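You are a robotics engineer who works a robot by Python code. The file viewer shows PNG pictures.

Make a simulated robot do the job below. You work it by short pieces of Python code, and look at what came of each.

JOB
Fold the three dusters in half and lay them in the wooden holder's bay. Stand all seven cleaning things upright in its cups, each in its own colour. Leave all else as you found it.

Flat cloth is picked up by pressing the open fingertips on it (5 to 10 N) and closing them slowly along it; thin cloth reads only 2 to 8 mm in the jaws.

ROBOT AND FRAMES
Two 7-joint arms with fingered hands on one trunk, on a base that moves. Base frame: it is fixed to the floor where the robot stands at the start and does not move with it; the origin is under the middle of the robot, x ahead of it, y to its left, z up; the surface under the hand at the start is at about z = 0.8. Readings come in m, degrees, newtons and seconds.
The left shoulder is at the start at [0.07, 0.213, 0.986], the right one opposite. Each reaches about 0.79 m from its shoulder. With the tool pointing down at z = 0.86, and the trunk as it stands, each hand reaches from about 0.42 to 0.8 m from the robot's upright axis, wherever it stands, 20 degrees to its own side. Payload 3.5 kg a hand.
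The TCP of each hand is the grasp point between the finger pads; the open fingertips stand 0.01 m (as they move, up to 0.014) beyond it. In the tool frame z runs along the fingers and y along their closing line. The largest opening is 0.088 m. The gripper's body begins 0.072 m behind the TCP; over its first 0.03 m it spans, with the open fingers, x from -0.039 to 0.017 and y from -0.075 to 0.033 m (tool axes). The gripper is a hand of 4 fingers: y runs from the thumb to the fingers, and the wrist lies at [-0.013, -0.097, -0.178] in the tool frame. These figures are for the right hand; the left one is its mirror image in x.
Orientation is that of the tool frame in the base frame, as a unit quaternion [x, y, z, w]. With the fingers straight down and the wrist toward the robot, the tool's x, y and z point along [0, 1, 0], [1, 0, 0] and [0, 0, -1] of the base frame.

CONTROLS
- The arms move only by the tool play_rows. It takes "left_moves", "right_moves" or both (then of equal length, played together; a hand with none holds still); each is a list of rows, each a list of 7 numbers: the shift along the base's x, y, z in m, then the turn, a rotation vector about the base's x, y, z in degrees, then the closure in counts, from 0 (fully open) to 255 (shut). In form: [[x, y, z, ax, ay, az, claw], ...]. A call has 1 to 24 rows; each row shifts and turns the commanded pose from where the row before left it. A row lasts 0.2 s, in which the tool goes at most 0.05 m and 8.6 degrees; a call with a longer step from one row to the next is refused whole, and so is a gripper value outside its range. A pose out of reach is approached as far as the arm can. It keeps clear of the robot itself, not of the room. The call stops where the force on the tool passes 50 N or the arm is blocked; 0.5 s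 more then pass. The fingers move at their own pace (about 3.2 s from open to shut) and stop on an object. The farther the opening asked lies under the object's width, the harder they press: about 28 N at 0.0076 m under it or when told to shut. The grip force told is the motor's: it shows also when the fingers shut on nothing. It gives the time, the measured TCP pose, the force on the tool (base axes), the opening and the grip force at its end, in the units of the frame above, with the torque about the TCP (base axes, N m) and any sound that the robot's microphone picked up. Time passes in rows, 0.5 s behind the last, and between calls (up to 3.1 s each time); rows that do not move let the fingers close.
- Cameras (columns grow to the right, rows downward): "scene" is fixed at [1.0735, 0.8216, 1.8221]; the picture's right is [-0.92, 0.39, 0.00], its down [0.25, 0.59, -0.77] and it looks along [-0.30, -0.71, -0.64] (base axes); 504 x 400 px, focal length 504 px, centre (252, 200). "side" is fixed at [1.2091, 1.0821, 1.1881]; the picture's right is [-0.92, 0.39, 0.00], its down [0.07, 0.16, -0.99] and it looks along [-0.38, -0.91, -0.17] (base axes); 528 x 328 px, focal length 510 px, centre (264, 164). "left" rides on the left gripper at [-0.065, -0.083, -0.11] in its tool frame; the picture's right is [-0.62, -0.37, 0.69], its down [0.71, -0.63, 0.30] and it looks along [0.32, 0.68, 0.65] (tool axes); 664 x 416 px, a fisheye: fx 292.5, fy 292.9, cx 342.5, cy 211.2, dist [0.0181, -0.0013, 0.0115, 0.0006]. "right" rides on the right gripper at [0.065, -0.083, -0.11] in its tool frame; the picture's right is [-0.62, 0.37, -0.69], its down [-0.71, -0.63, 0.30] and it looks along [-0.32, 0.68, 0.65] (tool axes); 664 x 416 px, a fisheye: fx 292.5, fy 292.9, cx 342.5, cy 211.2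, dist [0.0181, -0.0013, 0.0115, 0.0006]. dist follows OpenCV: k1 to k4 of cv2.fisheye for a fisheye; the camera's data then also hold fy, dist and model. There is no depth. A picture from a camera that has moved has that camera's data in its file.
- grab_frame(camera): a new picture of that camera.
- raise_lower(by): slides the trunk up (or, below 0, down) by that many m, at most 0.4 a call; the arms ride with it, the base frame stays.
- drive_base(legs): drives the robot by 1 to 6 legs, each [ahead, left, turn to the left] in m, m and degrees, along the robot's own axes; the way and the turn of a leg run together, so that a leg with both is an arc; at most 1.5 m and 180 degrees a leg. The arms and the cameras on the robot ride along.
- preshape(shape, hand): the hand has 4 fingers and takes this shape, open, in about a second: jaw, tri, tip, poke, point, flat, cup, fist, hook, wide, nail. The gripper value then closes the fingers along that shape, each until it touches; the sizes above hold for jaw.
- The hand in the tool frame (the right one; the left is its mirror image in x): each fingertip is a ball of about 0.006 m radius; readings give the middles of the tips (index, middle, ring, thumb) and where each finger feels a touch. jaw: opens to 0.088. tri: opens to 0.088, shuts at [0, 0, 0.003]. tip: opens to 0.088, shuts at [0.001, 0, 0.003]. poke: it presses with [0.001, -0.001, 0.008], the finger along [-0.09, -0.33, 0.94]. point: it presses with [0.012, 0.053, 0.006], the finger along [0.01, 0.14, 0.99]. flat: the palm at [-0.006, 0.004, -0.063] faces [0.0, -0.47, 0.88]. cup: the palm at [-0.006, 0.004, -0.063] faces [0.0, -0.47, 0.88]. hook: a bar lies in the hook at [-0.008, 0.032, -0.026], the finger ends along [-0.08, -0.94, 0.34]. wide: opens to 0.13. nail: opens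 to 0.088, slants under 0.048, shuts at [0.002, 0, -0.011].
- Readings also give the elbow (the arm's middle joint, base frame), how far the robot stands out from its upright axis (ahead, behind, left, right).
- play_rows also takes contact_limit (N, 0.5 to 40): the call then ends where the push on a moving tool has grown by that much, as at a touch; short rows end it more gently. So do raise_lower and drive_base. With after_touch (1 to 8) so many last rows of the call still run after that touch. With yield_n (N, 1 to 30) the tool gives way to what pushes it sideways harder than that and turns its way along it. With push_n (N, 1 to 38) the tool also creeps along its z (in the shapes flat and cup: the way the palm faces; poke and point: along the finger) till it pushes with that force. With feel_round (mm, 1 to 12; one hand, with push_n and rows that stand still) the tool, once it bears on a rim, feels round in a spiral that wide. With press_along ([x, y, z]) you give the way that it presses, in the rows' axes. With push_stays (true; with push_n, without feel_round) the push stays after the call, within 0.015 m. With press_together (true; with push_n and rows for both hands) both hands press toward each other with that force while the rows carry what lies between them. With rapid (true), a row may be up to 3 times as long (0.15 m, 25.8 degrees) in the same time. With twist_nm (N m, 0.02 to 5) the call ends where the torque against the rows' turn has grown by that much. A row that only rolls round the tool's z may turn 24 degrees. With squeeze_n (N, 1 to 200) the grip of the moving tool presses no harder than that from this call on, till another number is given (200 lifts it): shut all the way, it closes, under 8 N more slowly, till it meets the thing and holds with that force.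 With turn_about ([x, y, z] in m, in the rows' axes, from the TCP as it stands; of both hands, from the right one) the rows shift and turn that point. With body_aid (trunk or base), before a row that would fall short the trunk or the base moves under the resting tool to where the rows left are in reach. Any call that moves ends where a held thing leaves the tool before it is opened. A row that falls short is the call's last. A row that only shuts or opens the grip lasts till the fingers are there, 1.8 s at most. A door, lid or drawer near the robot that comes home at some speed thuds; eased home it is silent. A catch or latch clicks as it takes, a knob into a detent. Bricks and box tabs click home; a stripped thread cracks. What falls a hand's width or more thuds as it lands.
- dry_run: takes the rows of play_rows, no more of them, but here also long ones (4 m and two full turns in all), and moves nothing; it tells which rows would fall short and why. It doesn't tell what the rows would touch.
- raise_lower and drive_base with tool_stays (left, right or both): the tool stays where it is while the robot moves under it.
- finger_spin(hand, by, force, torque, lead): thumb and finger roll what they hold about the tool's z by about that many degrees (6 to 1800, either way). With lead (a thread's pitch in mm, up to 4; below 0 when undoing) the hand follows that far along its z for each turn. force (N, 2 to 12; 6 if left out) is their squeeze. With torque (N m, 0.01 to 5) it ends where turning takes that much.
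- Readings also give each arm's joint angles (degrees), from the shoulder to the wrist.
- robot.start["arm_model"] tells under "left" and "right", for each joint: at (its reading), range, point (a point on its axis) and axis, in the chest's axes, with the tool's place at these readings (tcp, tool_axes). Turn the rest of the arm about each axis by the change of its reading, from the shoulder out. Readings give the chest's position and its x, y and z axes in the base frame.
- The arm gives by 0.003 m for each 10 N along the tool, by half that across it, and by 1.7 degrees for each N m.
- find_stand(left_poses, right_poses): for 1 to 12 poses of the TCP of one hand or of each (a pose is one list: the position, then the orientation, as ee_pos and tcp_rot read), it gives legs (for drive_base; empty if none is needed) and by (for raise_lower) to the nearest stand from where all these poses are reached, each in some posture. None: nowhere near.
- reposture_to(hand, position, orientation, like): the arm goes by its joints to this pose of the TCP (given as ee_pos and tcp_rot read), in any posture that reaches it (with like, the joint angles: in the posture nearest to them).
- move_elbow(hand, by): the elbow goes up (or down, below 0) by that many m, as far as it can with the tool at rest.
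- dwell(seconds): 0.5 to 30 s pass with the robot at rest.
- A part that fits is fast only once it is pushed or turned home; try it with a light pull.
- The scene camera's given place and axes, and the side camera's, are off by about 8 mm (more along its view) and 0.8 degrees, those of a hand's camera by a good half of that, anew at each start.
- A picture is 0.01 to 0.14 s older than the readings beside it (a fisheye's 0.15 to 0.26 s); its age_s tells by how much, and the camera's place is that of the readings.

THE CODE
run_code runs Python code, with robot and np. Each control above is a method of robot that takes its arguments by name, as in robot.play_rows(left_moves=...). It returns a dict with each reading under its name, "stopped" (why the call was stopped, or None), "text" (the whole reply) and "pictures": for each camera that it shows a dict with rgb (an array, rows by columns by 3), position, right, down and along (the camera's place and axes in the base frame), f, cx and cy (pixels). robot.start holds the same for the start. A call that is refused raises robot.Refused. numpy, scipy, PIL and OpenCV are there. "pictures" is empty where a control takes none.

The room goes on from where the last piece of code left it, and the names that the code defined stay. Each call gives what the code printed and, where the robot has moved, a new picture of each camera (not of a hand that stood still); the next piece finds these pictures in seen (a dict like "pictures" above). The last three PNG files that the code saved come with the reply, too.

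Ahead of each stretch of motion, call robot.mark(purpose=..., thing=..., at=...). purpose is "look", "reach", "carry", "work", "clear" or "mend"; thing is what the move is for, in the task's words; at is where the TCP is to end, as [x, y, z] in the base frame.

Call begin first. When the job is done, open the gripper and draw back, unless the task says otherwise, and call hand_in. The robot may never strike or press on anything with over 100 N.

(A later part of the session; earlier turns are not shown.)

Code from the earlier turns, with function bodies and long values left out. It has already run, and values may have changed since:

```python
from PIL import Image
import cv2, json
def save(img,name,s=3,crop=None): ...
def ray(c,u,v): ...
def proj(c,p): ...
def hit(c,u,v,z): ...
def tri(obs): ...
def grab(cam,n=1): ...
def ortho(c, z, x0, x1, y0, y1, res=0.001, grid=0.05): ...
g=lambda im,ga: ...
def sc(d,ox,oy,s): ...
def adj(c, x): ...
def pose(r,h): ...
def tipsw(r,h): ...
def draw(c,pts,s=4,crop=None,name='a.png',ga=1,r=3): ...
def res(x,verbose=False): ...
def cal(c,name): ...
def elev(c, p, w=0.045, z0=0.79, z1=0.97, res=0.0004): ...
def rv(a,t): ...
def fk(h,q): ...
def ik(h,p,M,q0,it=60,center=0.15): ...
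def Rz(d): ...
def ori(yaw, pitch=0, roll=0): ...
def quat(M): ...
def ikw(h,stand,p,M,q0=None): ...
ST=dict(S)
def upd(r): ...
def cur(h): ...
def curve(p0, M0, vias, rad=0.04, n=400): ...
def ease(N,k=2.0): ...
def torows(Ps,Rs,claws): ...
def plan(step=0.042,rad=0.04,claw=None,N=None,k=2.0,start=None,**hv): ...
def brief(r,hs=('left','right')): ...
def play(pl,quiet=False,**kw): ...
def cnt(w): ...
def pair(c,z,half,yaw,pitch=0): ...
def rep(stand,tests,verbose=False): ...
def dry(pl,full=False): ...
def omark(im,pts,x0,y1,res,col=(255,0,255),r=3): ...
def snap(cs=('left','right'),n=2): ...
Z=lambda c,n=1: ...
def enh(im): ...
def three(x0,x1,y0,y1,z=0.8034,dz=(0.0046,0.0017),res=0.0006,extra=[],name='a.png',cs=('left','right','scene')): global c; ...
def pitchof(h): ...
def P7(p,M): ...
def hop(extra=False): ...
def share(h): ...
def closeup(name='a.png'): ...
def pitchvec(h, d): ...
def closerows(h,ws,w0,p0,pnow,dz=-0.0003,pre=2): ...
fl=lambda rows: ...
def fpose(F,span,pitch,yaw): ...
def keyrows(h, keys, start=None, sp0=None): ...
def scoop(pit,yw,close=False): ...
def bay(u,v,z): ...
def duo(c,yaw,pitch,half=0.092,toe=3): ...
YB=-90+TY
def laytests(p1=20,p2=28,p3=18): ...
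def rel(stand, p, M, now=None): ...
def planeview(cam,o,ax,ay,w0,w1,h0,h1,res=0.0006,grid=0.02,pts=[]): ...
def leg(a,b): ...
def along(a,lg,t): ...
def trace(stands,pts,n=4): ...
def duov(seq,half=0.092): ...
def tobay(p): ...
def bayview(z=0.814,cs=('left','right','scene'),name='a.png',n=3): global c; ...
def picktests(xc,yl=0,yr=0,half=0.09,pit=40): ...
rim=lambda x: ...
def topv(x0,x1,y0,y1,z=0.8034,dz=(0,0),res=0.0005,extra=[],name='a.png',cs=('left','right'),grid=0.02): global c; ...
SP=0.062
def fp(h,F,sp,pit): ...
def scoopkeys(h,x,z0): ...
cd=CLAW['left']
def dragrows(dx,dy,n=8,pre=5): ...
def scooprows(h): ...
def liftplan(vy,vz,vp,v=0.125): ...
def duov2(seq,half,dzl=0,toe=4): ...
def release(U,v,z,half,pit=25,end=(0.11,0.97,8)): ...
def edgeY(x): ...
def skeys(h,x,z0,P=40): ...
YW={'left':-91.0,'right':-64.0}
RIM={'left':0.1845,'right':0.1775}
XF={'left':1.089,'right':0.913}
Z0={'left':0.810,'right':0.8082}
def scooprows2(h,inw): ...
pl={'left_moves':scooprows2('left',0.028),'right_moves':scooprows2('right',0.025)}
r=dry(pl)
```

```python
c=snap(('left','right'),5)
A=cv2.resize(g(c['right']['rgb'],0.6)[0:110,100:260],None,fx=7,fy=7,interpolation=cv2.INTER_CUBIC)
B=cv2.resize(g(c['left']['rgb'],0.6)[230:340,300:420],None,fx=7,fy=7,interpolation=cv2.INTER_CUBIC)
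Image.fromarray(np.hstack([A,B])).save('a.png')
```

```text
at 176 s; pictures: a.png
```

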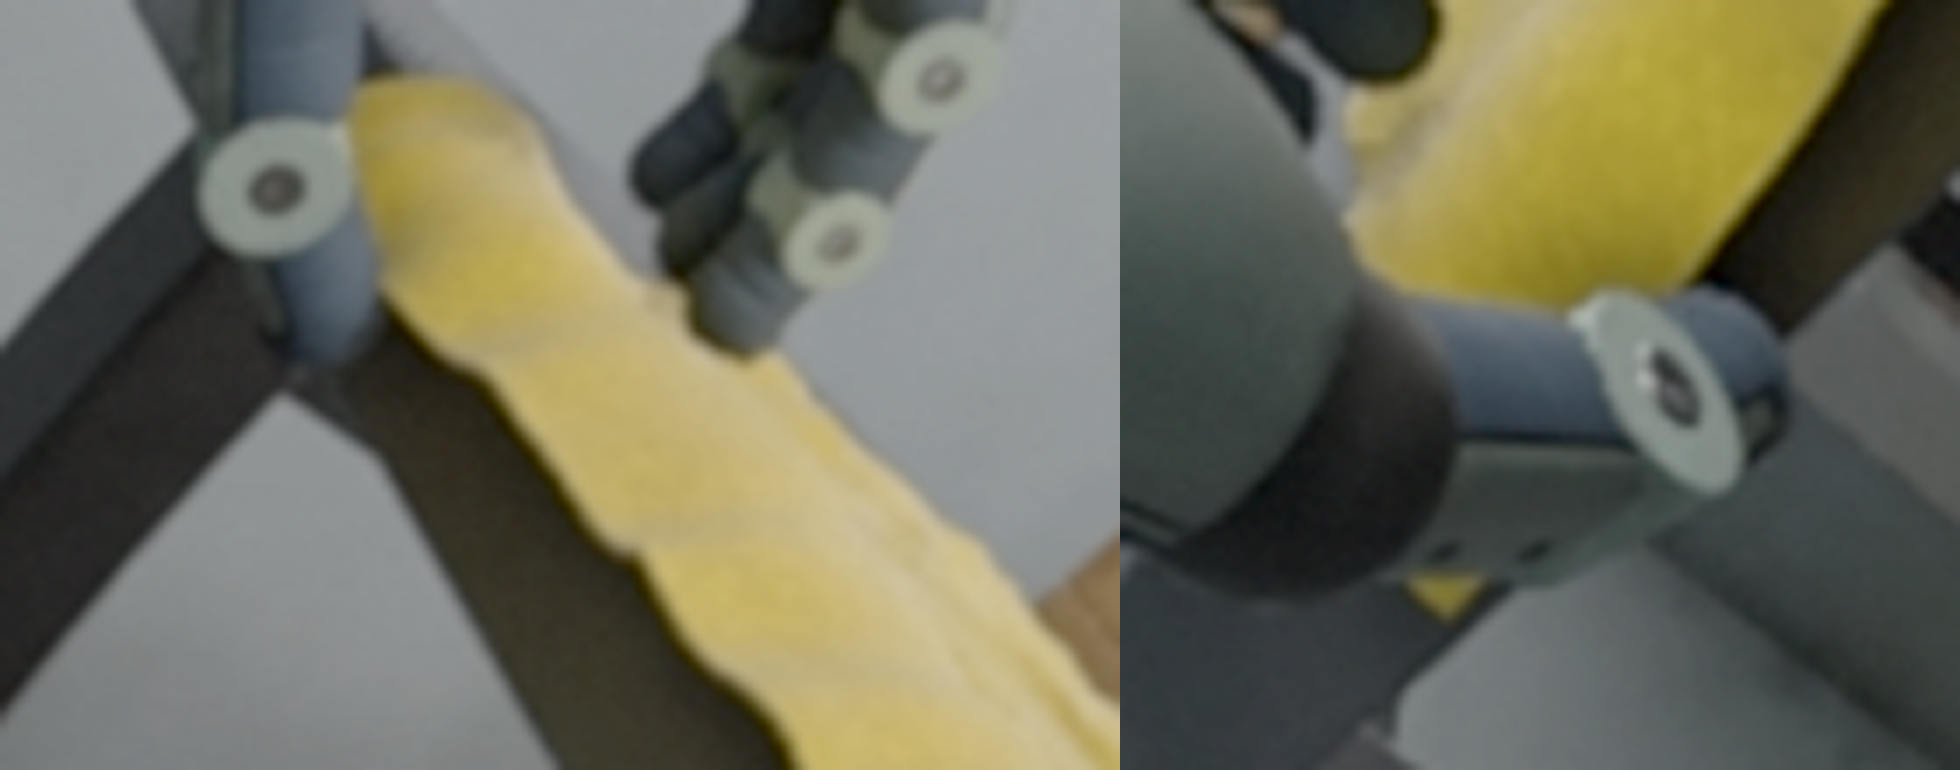

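```python
L,R_=c['left'],c['right']
print(tri([(R_,100+385/7,295/7),(L,300+570/7,230+285/7)]))
def hitx(c_,u,v,x):
    d=ray(c_,u,v);o=np.array(c_['position']);return o+d*(x-o[0])/d[0]
# edge curves
eR=[(385,295),(410,335),(440,362),(480,378),(520,440),(590,530),(630,555),(700,660),(770,710)]
eL=[(570,285),(620,222),(680,140),(720,70),(765,0)]
for e in eL:
    u,v=300+e[0]/7,230+e[1]/7;best=None
    pts=np.array(eR,float);t=np.linspace(0,len(pts)-1,200)
    for s in t:
        a=np.array([np.interp(s,range(len(pts)),pts[:,i]) for i in (0,1)])
        p,res=tri([(R_,100+a[0]/7,a[1]/7),(L,u,v)]);er=np.abs(res).sum()
        if best is None or er<best[0]: best=(er,p,a)
    print(e,best[0].round(1),best[1].round(4),best[2].round())
print(L['position'],R_['position'])
for x in (1.10,1.11,1.115): print('corner',hitx(L,300+(1447-1120)/7,230+620/7,x).round(4))
th=tipsw(ST,'left')[3];print((proj(R_,th)-[100,0])*7,(proj(L,th)-[300,230])*7+[1120,0])
print([((proj(R_,[x,0.1845,0.802])-[100,0])*7).round() for x in (1.05,1.07,1.09,1.11,1.13)])
```

```text
(array([1.0832, 0.1996, 0.7921]), [array([-0.5,  0.3]), array([-0.5, -0.6])])
(570, 285) 1.9 [1.0832 0.1996 0.7921] [385. 295.]
(620, 222) 0.0 [1.0768 0.2025 0.7934] [391. 305.]
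(680, 140) 0.0 [1.0715 0.1982 0.7931] [434. 357.]
(720, 70) 0.0 [1.0662 0.1986 0.7947] [461. 371.]
(765, 0) 0.0 [1.0606 0.2001 0.7962] [482. 381.]
[1.0367 0.3187 0.8322] [0.9019 0.3215 0.8284]
corner [1.1    0.2226 0.7946]
corner [1.11   0.2074 0.7887]
corner [1.115  0.1998 0.7857]
[346.8193 348.3959] [1698.7077  373.4059]
[array([667., 476.]), array([591., 366.]), array([524., 270.]), array([465., 184.]), array([413., 108.])]
at 176 s; pictures: none, as the robot has not moved
```

```python
pl={'left_moves':keyrows('left',[(4,[XF['left'],RIM['left']-0.0085,Z0['left']+0.006],0.026,40,YW['left'])],sp0=0.05),
    'right_moves':keyrows('right',[(4,[XF['right']-0.001,RIM['right']-0.0085,Z0['right']+0.006],0.026,40,YW['right'])],sp0=0.05)}
r=dry(pl)
if 'every row' in r['text']:
    robot.mark(purpose='reach',thing='yellow duster',at=[0.908,0.18,0.808])
    play(pl)
    c=snap(('left','right'),3);closeup()
    print(tipsw(ST,'left').round(4),tipsw(ST,'right').round(4))
    A=cv2.resize(g(c['right']['rgb'],0.6)[0:110,100:260],None,fx=6,fy=6,interpolation=cv2.INTER_CUBIC)
    B=cv2.resize(g(c['left']['rgb'],0.6)[0:110,480:640],None,fx=6,fy=6,interpolation=cv2.INTER_CUBIC)
    Image.fromarray(np.hstack([A,B])).save('b.png')
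```

```text
every row is in reach
t 177.1 stopped None base [0.6243, 0.6626, -58.0] chest z 1.1579
left [1.0886, 0.1879, 0.8095] F [-1.0, -0.3, -1.1] T [-0.13, 0.02, 0.08] w 0.016 gf 11.4 q [58.9, 41.2, 82.3, 73.1, -20.5, -0.6, -104.7]
right [0.9074, 0.1793, 0.8075] F [-0.1, -0.1, 0.0] T [0.02, 0.0, 0.01] w 0.0176 gf 2.2 q [77.4, -6.0, 55.0, 79.0, 78.8, 82.7, 24.6]
  left joints allow a turn about the tool's z of : [190.0, -130.0]
  right joints allow a turn about the tool's z of : [180.0, -40.0]
  stops so far : 1
[[1.0832 0.176  0.8156]
 [1.0975 0.1757 0.8152]
 [1.1116 0.1774 0.8184]
 [1.0877 0.1984 0.7985]] [[0.9167 0.1717 0.8139]
 [0.9053 0.164  0.815 ]
 [0.8899 0.1608 0.8155]
 [0.9032 0.188  0.796 ]]
at 178 s; pictures: scene, right, left, side, a.png, b.png
```

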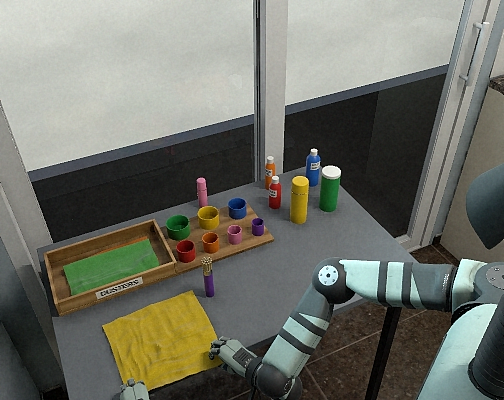

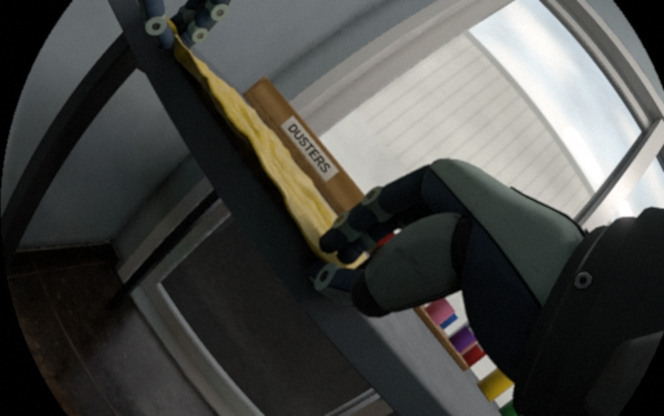

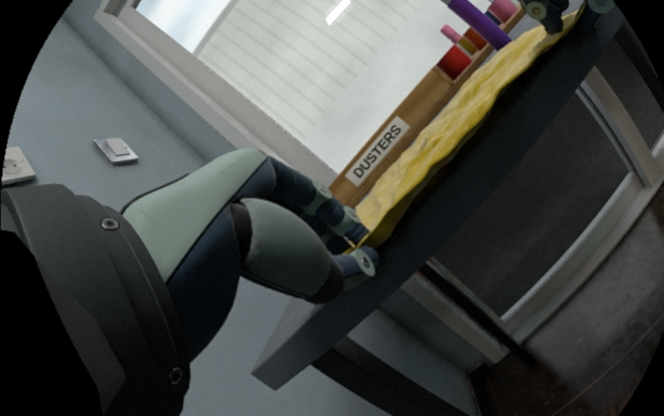

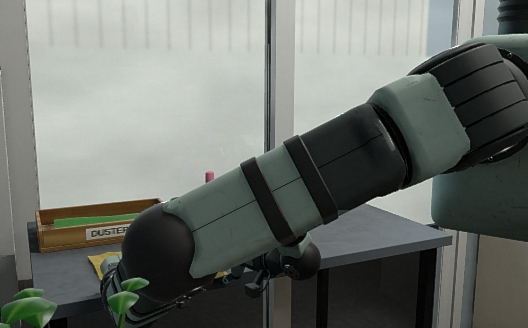

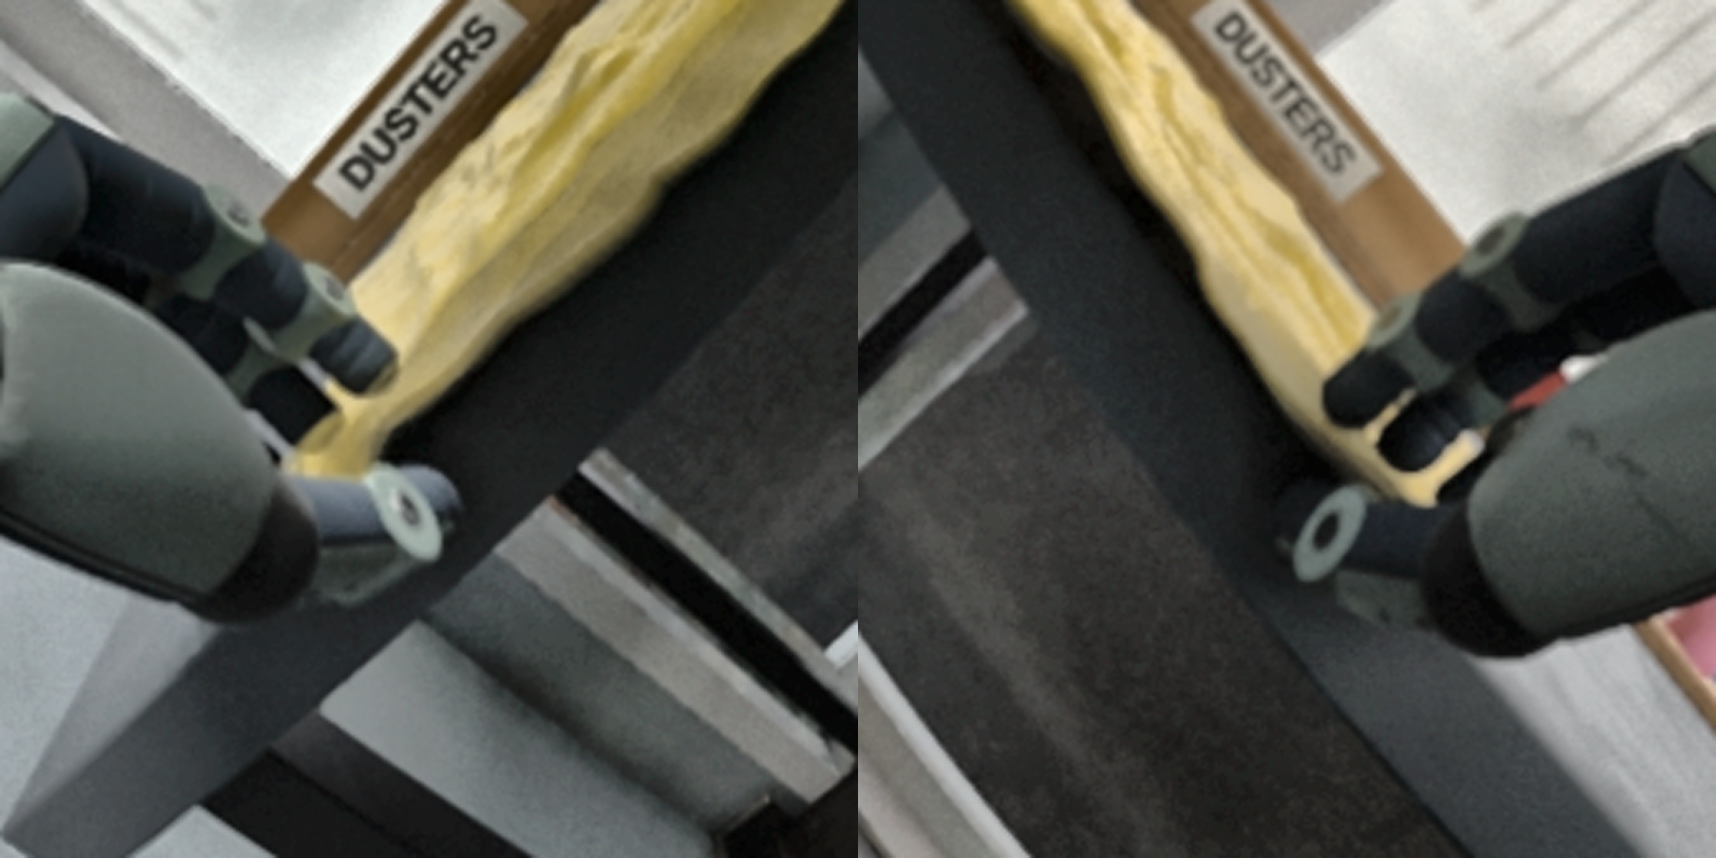

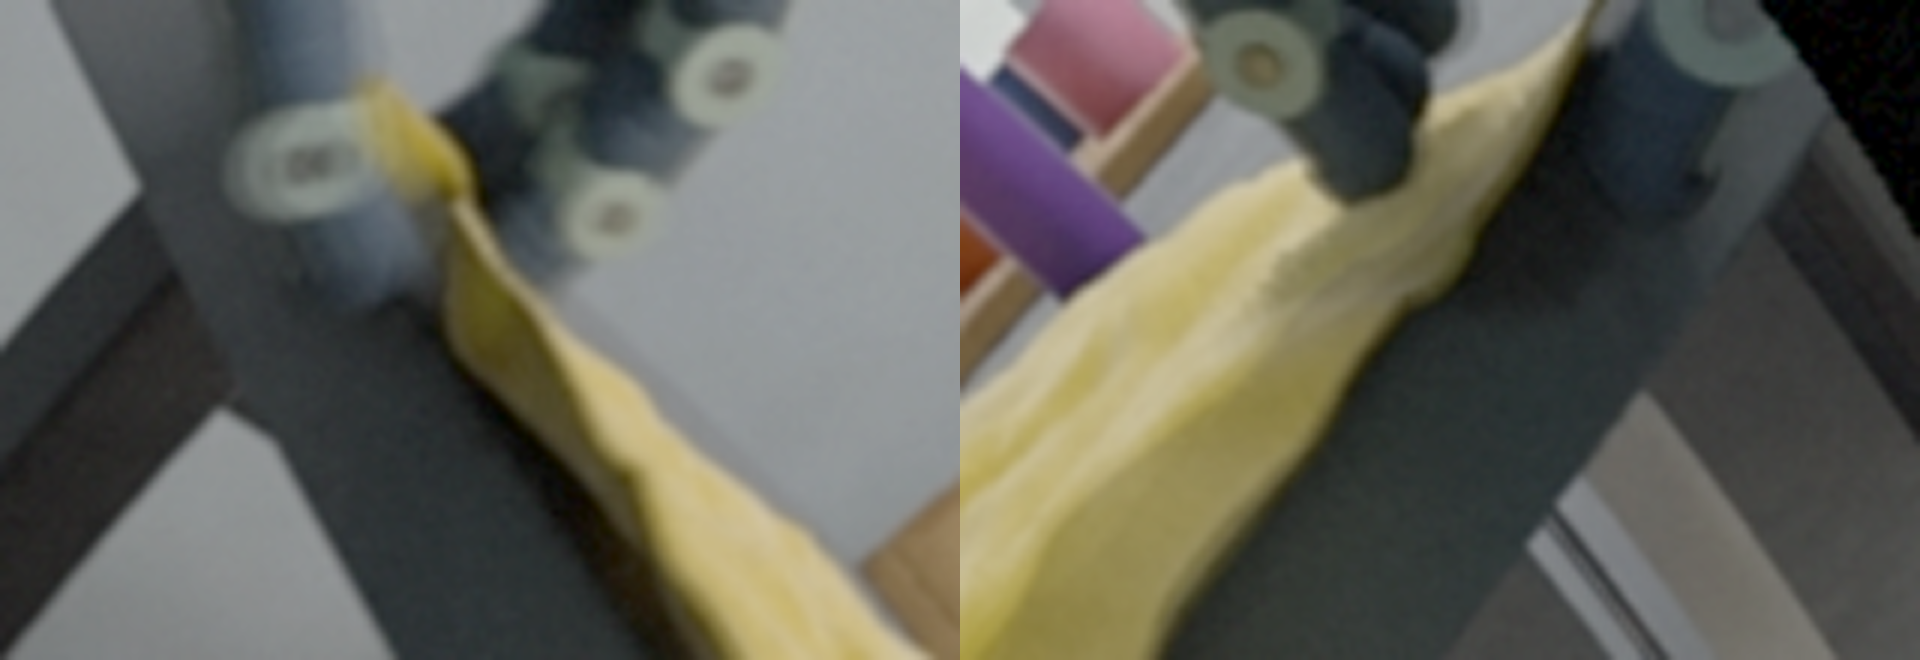

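```python
pl={'left_moves':keyrows('left',[(2,[XF['left'],RIM['left']-0.001,Z0['left']+0.005],0.012,40,YW['left'])],sp0=0.026)+Z(255,3),
    'right_moves':keyrows('right',[(2,[XF['right']-0.002,RIM['right']-0.001,Z0['right']+0.005],0.012,40,YW['right'])],sp0=0.026)+Z(255,3)}
print(np.round(pl['left_moves'],4),np.round(pl['right_moves'],4))
r=dry(pl)
if 'every row' in r['text']:
    robot.mark(purpose='reach',thing='yellow duster',at=[0.908,0.182,0.811])
    play(pl)
    c=snap(('left','right'),1);c=snap(('left','right'),3);closeup()
    print(tipsw(ST,'left').round(4),tipsw(ST,'right').round(4))
    A=cv2.resize(g(c['right']['rgb'],0.6)[0:110,100:260],None,fx=6,fy=6,interpolation=cv2.INTER_CUBIC)
    B=cv2.resize(g(c['left']['rgb'],0.6)[0:110,480:640],None,fx=6,fy=6,interpolation=cv2.INTER_CUBIC)
    Image.fromarray(np.hstack([A,B])).save('b.png')
```

```text
[[  0.0003   0.0011   0.002   -0.1144   0.0297   0.0321 234.7159]
 [  0.0003   0.0011   0.002   -0.1149   0.0021   0.055  255.    ]
 [  0.       0.       0.       0.       0.       0.     255.    ]
 [  0.       0.       0.       0.       0.       0.     255.    ]
 [  0.       0.       0.       0.       0.       0.     255.    ]] [[  0.0004   0.0015   0.0021   0.0051  -0.08     0.0727 234.7159]
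 [  0.0004   0.0015   0.0021  -0.0274  -0.0134   0.0107 255.    ]
 [  0.       0.       0.       0.       0.       0.     255.    ]
 [  0.       0.       0.       0.       0.       0.     255.    ]
 [  0.       0.       0.       0.       0.       0.     255.    ]]
every row is in reach
t 179.4 stopped None base [0.6243, 0.6626, -58.0] chest z 1.1578
left [1.0897, 0.1898, 0.8141] F [-1.2, -0.3, -0.9] T [-0.13, 0.0, 0.1] w 0.002 gf 14.2 q [59.0, 42.1, 82.5, 74.4, -20.9, 0.1, -104.6]
right [0.9079, 0.1825, 0.8118] F [-0.2, -0.3, 0.3] T [0.05, 0.0, 0.04] w 0.0 gf 14.0 q [76.0, -3.6, 59.4, 80.4, 78.5, 86.0, 20.3]
  left_mean force : [-1.01, -0.29, -0.96]
  right_mean force : [-0.27, -0.21, 0.3]
  left joints allow a turn about the tool's z of : [190.0, -130.0]
  right joints allow a turn about the tool's z of : [180.0, -40.0]
  stops so far : 1
[[1.0852 0.1837 0.8154]
 [1.0999 0.1833 0.8153]
 [1.1124 0.1886 0.8154]
 [1.089  0.1938 0.8094]] [[0.9154 0.1802 0.8109]
 [0.9017 0.1738 0.8108]
 [0.8875 0.1726 0.8101]
 [0.9064 0.1872 0.8028]]
at 180 s; pictures: scene, right, left, side, a.png, b.png
```

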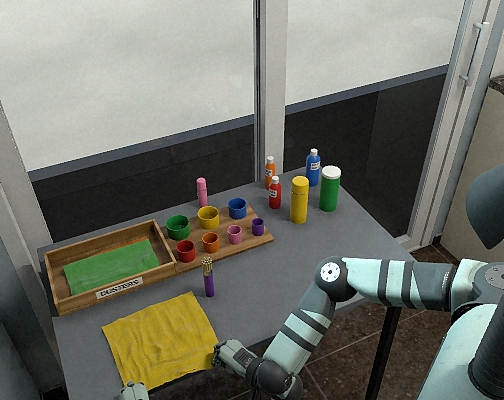

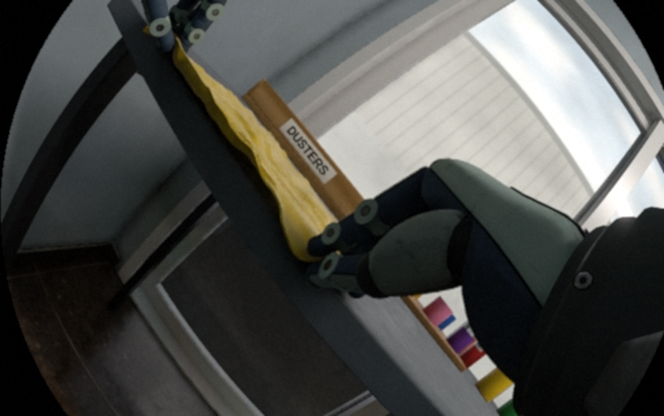

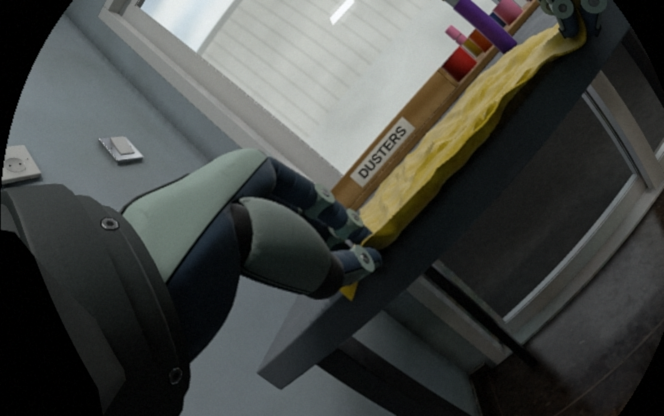

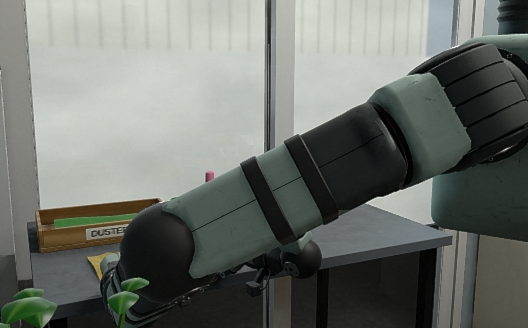

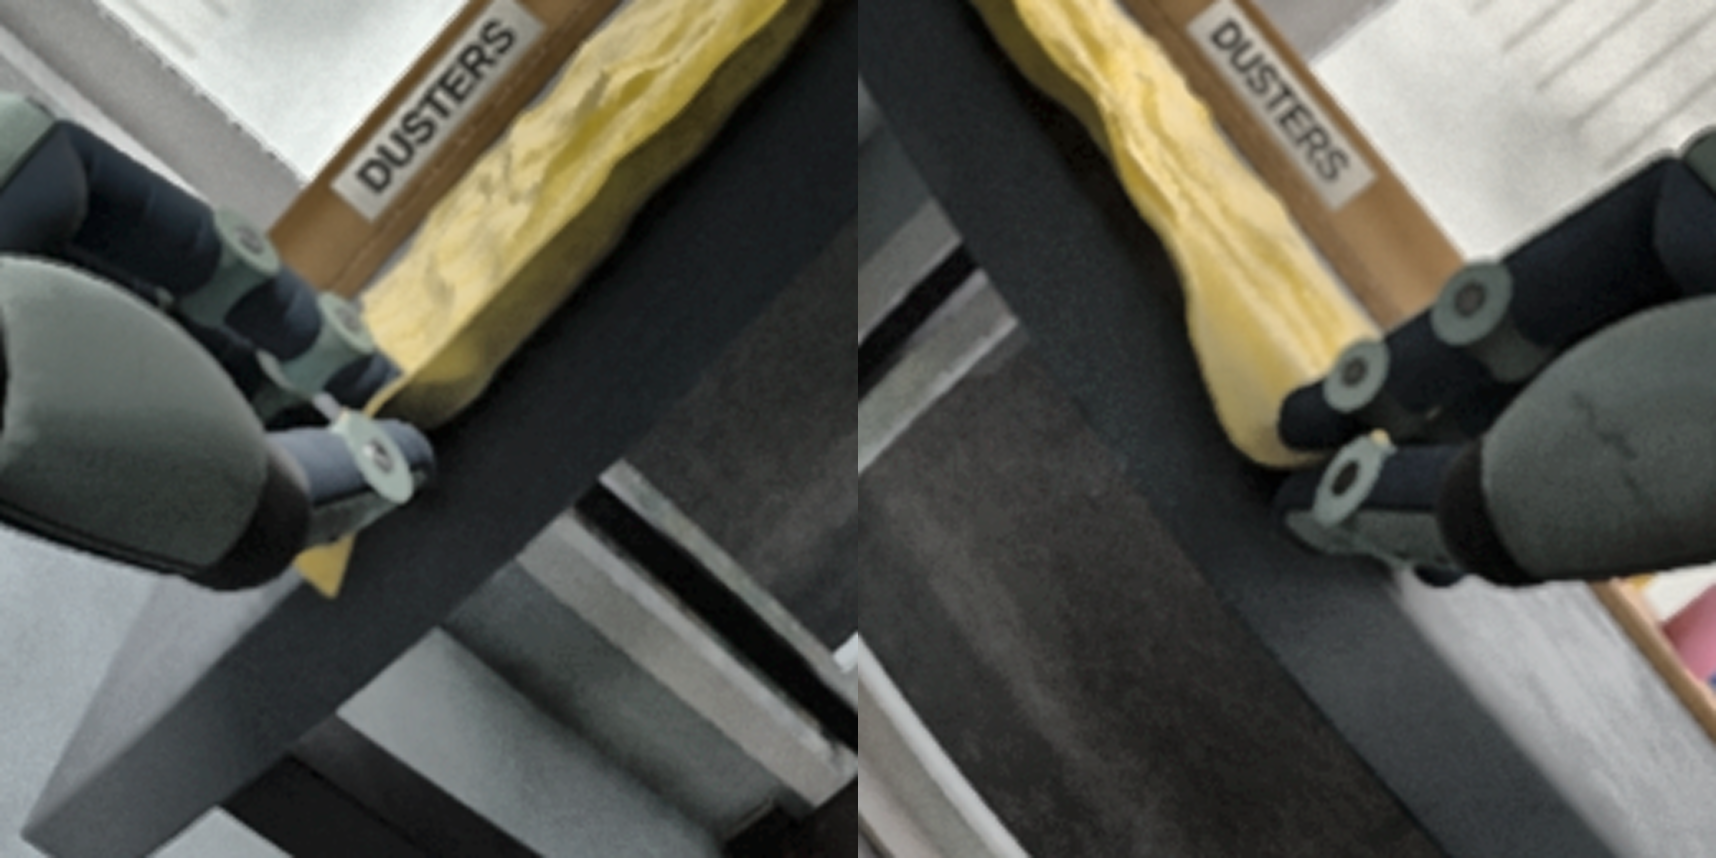

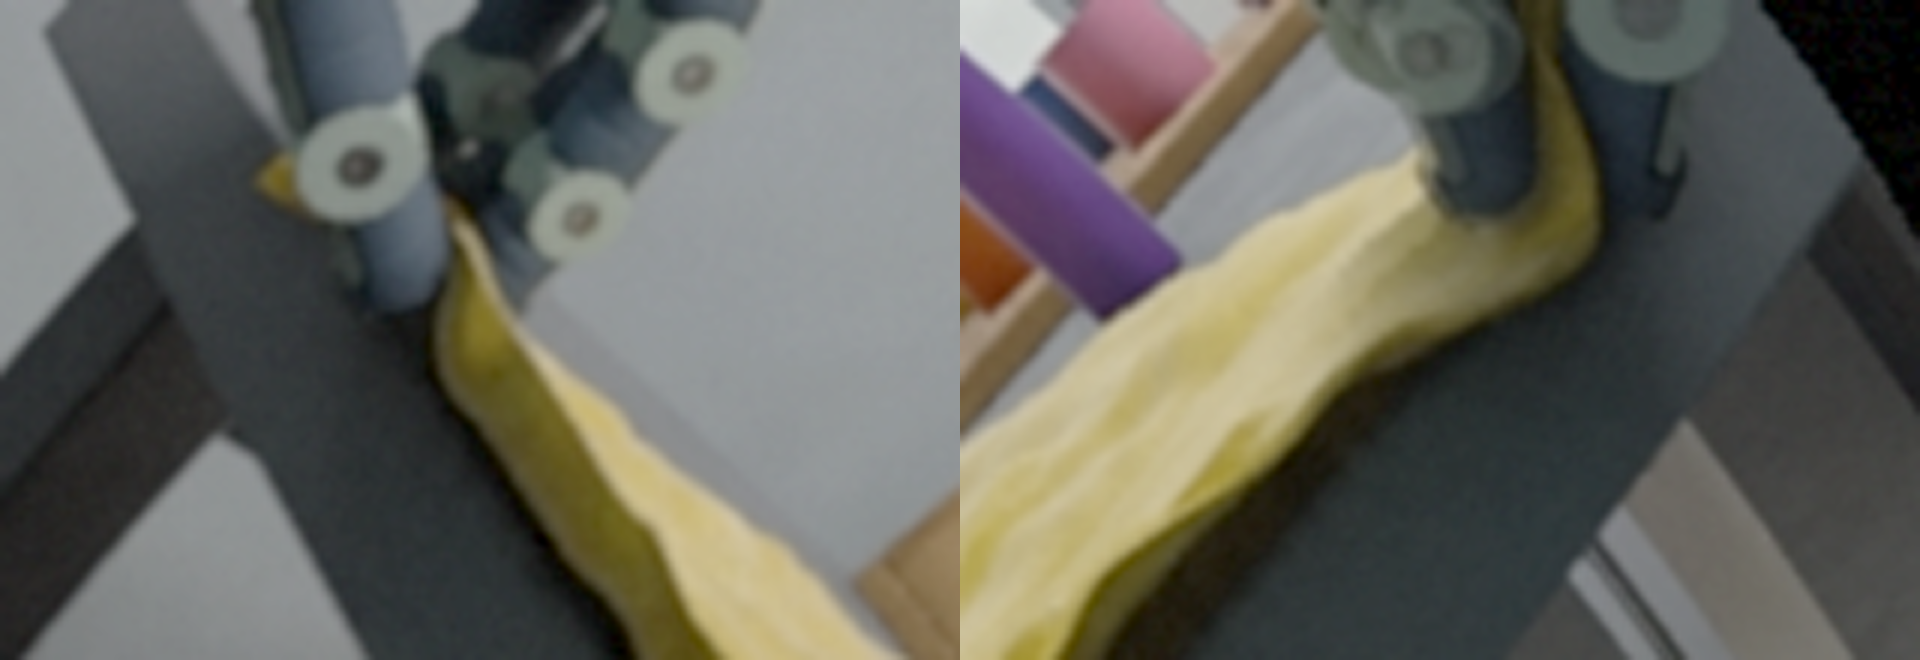

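```python
def duo3(cc,yaw,pitch,half,tl=4,tr=10):
    l=Rz(yaw)@[0,1,0];cc=np.array(cc,float)
    return {'left':(cc+l*half,ori(yaw-tl,pitch)),'right':(cc-l*half,ori(yaw+tr,pitch))}
SB=(0.785,0.395,-62)
fin={h:rel(SB,*v) for h,v in duo3(bay(0,0.125,1.087),YB,20,0.093).items()}
print(fin['left'][0],fin['right'][0])
k1=duo3([1.001,0.178,0.86],YB,33,0.0915,4,22);k2=duo3([1.0,0.165,0.98],YB,17,0.092,3,19);k3=duo3([0.975,0.18,1.06],YB+2,18,0.0925,3,14)
pl=plan(**{h:[k1[h],k2[h],k3[h],fin[h]] for h in fin},claw=255,step=0.026,rad=0.03)
print(len(pl['left_moves']))
r=dry(pl)
if 'every row' in r['text']:
    robot.mark(purpose='carry',thing='yellow duster',at=list(map(float,fin['right'][0])))
    play(pl)
```

```text
[1.0246 0.2238 1.087 ] [0.8399 0.2018 1.087 ]
14
right hand would fall short: row 12, 13, 14 (row 12: joint 6 at its end (1 is at the shoulder); short by 0.017 m and 1.0 degrees; another posture of the arm reaches the last pose; with body_aid the robot looks for a place from which the rows are in reach)
at 180 s; pictures: scene, side
```

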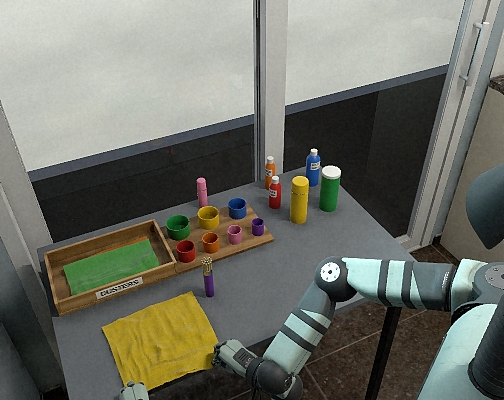

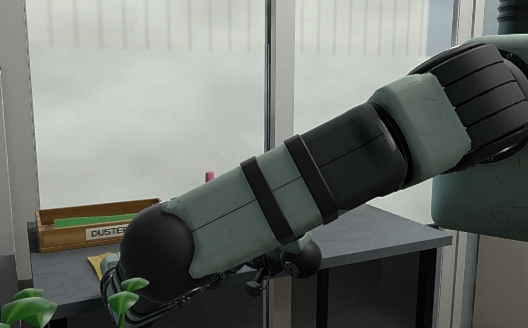

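```python
def liftplan(y2,p2,y3,p3,pf,tr=10,x3=0.975,vf=0.125):
    fin={h:rel(SB,*v) for h,v in duo3(bay(0,vf,1.087),YB,pf,0.093,4,tr).items()}
    k1=duo3([1.001,0.17,0.86],YB,30,0.0915,4,22);k2=duo3([1.0,y2,0.97],YB,p2,0.092,3,19);k3=duo3([x3,y3,1.06],YB+2,p3,0.0925,3,14)
    return plan(**{h:[k1[h],k2[h],k3[h],fin[h]] for h in fin},claw=255,step=0.026,rad=0.03),fin
for a in [(0.14,10,0.15,12,20),(0.12,10,0.13,10,20),(0.14,5,0.15,8,15),(0.14,10,0.15,10,12),(0.12,5,0.13,5,20),(0.14,10,0.15,12,20,4),(0.14,10,0.15,12,20,18)]:
    pl,fin=liftplan(*a);print(a,len(pl['left_moves']),end=' ');r=robot.dry_run(**pl);print([l[:150] for l in r['text'].split('\n') if 'fingertips' not in l])
```

```text
(0.14, 10, 0.15, 12, 20) 16 ['every row is in reach']
(0.12, 10, 0.13, 10, 20) 17 ['every row is in reach']
(0.14, 5, 0.15, 8, 15) 17 ['every row is in reach']
(0.14, 10, 0.15, 10, 12) 16 ['every row is in reach']
(0.12, 5, 0.13, 5, 20) 17 ['every row is in reach']
(0.14, 10, 0.15, 12, 20, 4) 16 ['every row is in reach']
(0.14, 10, 0.15, 12, 20, 18) 16 ['every row is in reach']
at 180 s; pictures: scene, side
```

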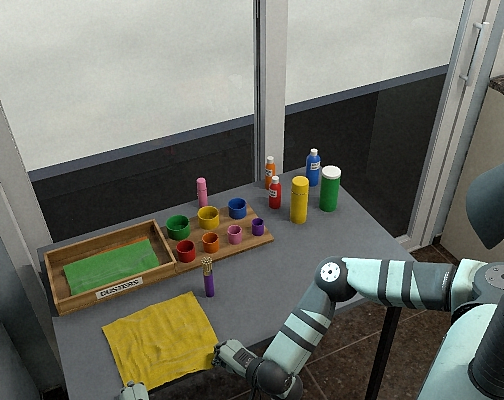

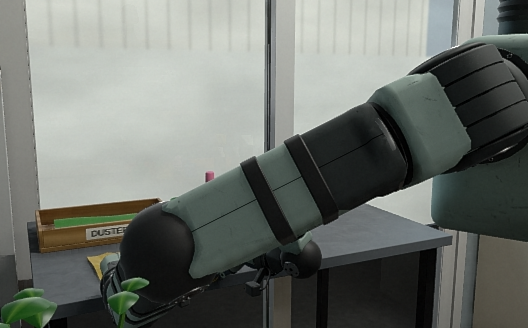

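```python
pl,fin=liftplan(0.14,10,0.15,12,20)
robot.mark(purpose='carry',thing='yellow duster',at=list(map(float,fin['right'][0])))
r=play(pl)
```

```text
t 183.6 stopped None base [0.6243, 0.6626, -58.0] chest z 1.1584
left [1.0249, 0.2236, 1.0866] F [-2.1, -0.2, -0.8] T [-0.06, -0.01, 0.03] w 0.0 gf 14.4 q [104.9, 47.1, 94.1, 105.9, 52.1, 14.7, -62.3]
right [0.84, 0.2017, 1.0871] F [1.4, 0.4, 0.0] T [-0.02, -0.03, 0.0] w 0.0 gf 14.5 q [147.1, -0.5, 56.7, 118.0, 71.2, 9.0, 35.2]
  left joints allow a turn about the tool's z of : [200.0, -130.0]
  right joints allow a turn about the tool's z of : [40.0, -200.0]
  stops so far : 1
at 184 s; pictures: scene, right, left, side
```

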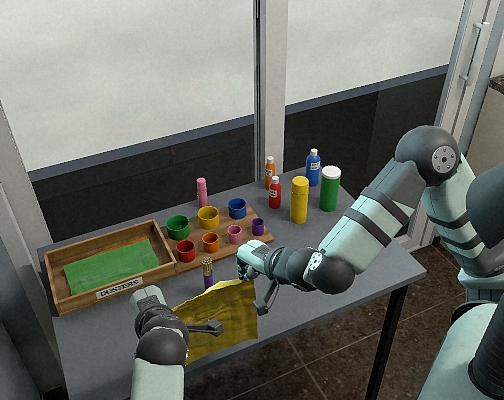

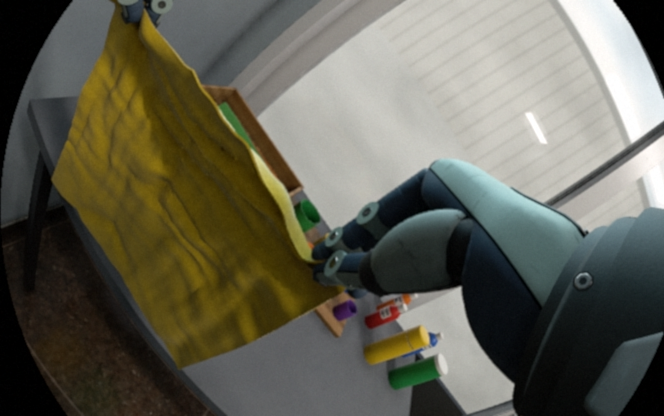

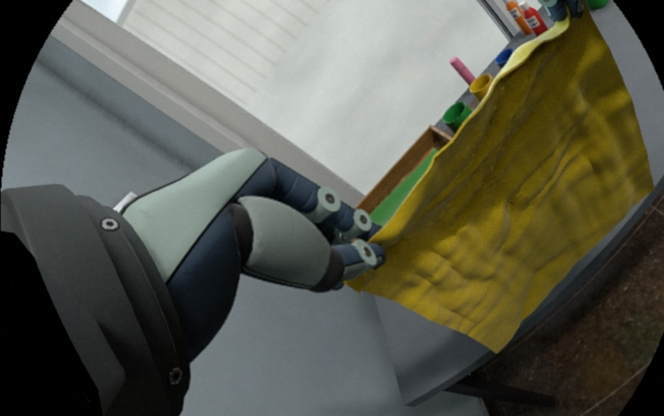

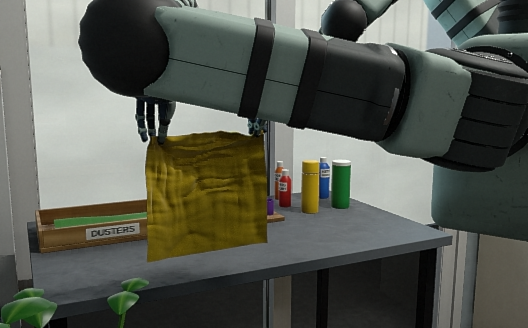

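```python
c=snap(('left','right','side','scene'),3)
pA,res=tri([(c['left'],497,353),(c['right'],52,180),(c['side'],148,261)]);print(pA,res)
pB,res=tri([(c['left'],654,188),(c['right'],180,367),(c['side'],266,242)]);print(pB,res)
legs=trace([(0.63,0.58,-52),(0.70,0.45,-52),SB],[pB,pA,ST['left_elbow'],ST['right_elbow']]);print(legs)
Image.fromarray(np.hstack([enh(c['left']['rgb']),enh(c['right']['rgb'])])).save('b.png')
```

```text
[1.0475 0.2211 0.8705] [array([ 2.2, -0.1]), array([0. , 1.1]), array([-1.8, -0.9])]
[0.8151 0.2021 0.8679] [array([-0.6, -0.4]), array([0.2, 2.6]), array([-1.2, -0.1])]
[  0.62   0.64 -56.5 ] cab 0.36 ped 0.53 leg 0.59 [0.83 0.19] [1.06 0.21] [1.12 0.63] [0.6  0.33]
[  0.63   0.62 -55.  ] cab 0.36 ped 0.52 leg 0.57 [0.84 0.17] [1.07 0.2 ] [1.12 0.62] [0.61 0.31]
[  0.63   0.6  -53.5 ] cab 0.37 ped 0.51 leg 0.55 [0.85 0.16] [1.08 0.19] [1.12 0.61] [0.62 0.29]
[  0.63   0.58 -52.  ] cab 0.37 ped 0.50 leg 0.53 [0.87 0.14] [1.1  0.19] [1.13 0.61] [0.63 0.27]
[  0.65   0.55 -52.  ] cab 0.37 ped 0.48 leg 0.52 [0.89 0.11] [1.11 0.15] [1.14 0.57] [0.65 0.24]
[  0.66   0.52 -52.  ] cab 0.37 ped 0.45 leg 0.50 [0.9  0.08] [1.13 0.12] [1.16 0.54] [0.67 0.2 ]
[  0.68   0.48 -52.  ] cab 0.37 ped 0.43 leg 0.49 [0.92 0.04] [1.15 0.09] [1.18 0.51] [0.68 0.17]
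[  0.7    0.45 -52.  ] cab 0.38 ped 0.41 leg 0.47 [0.94 0.01] [1.17 0.06] [1.2  0.48] [0.7  0.14]
[  0.72   0.44 -54.5 ] cab 0.37 ped 0.39 leg 0.48 [ 0.94 -0.01] [1.17 0.02] [1.22 0.44] [0.71 0.13]
[  0.74   0.42 -57.  ] cab 0.36 ped 0.37 leg 0.49 [ 0.94 -0.03] [ 1.17 -0.01] [1.24 0.41] [0.72 0.12]
[  0.76   0.41 -59.5 ] cab 0.36 ped 0.35 leg 0.50 [ 0.94 -0.06] [ 1.18 -0.04] [1.26 0.37] [0.73 0.1 ]
[  0.78   0.4  -62.  ] cab 0.36 ped 0.33 leg 0.51 [ 0.94 -0.08] [ 1.18 -0.07] [1.28 0.33] [0.73 0.09]
[[0.07096376529961156, -0.04272776774764056, 6.0], [0.14553770124166987, -0.024875239039865056, 0.0], [0.09253860813185459, 0.041384358003972395, -10.0]]
at 185 s; pictures: b.png
```

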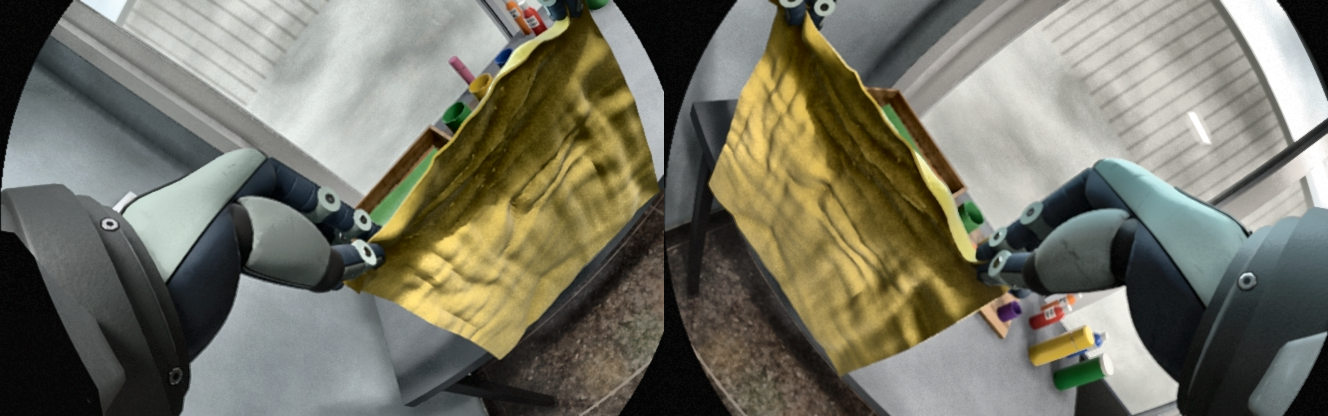

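```python
a0=np.array(ST['robot x, y, heading']);legs=[]
for s in [(0.63,0.58,-52),(0.70,0.45,-52),(0.776,0.392,-62)]:
    legs.append(leg(a0,np.array(s)));a0=np.array(s)
robot.mark(purpose='carry',thing='yellow duster',at=list(map(float,bay(-0.093,0.125,1.087))))
r=upd(robot.drive_base(legs=legs));brief(r)
print(tobay(cur('left')[0]),tobay(cur('right')[0]))
c=snap(('left','right'),1);c=snap(('left','right','side','scene'),3)
Image.fromarray(np.hstack([enh(c['left']['rgb']),enh(c['right']['rgb'])])).save('b.png')
```

```text
t 189.2 stopped None base [0.774, 0.3835, -62.3] chest z 1.1582
left [1.1466, -0.0779, 1.0869] F [-1.6, -0.3, -1.0] T [-0.08, 0.03, 0.0] w 0.0 gf 13.6 q [105.0, 47.1, 94.1, 106.0, 52.2, 14.6, -62.2]
right [0.9611, -0.0869, 1.0874] F [1.8, 0.1, -0.3] T [-0.02, 0.02, -0.06] w 0.0 gf 14.0 q [147.1, -0.5, 56.7, 118.0, 71.2, 9.1, 35.3]
  stops so far : 1
[0.0855 0.1181 1.0869] [-0.1002  0.1182  1.0874]
at 190 s; pictures: scene, right, left, side, b.png
```

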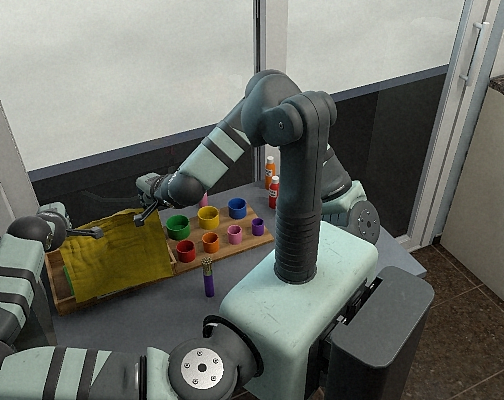

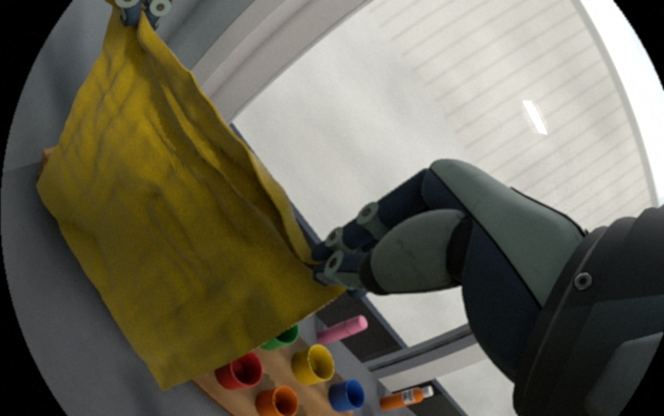

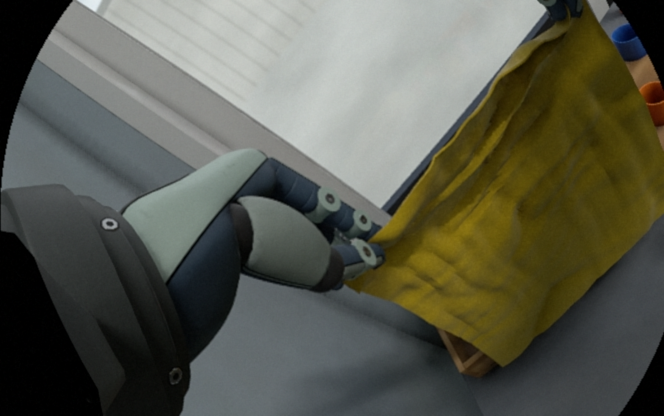

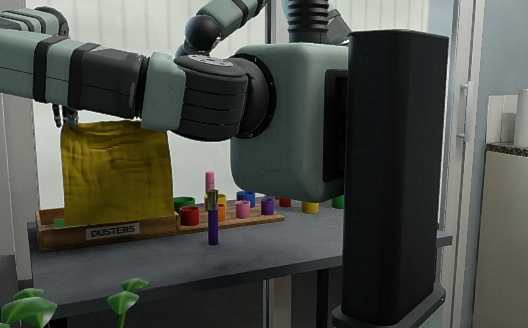

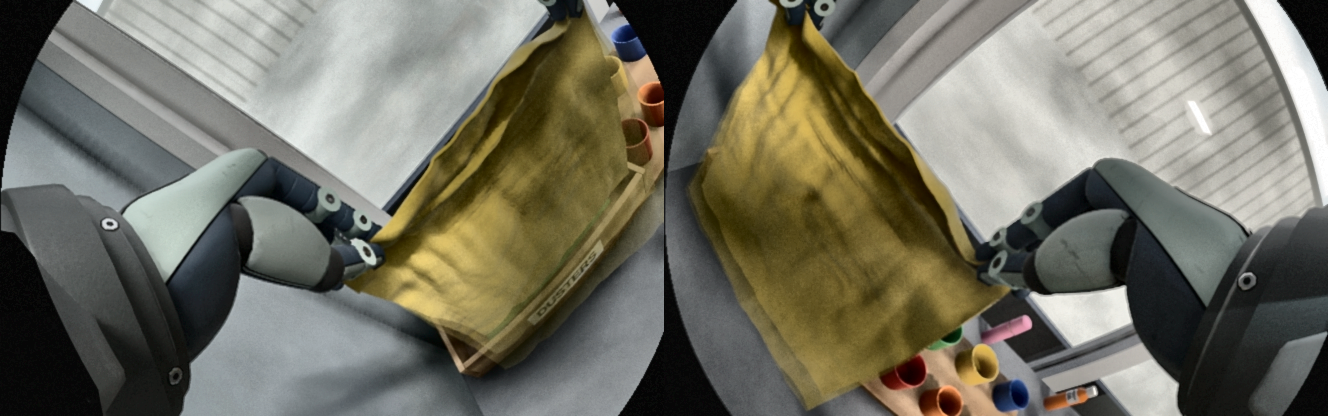

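```python
ims=[]
for i in range(4):
    c=snap(('left',),1);ims.append(c['left']['rgb'])
Image.fromarray(np.vstack([np.hstack(ims[:2]),np.hstack(ims[2:])])).save('b.png')
```

```text
at 192 s; pictures: b.png
```

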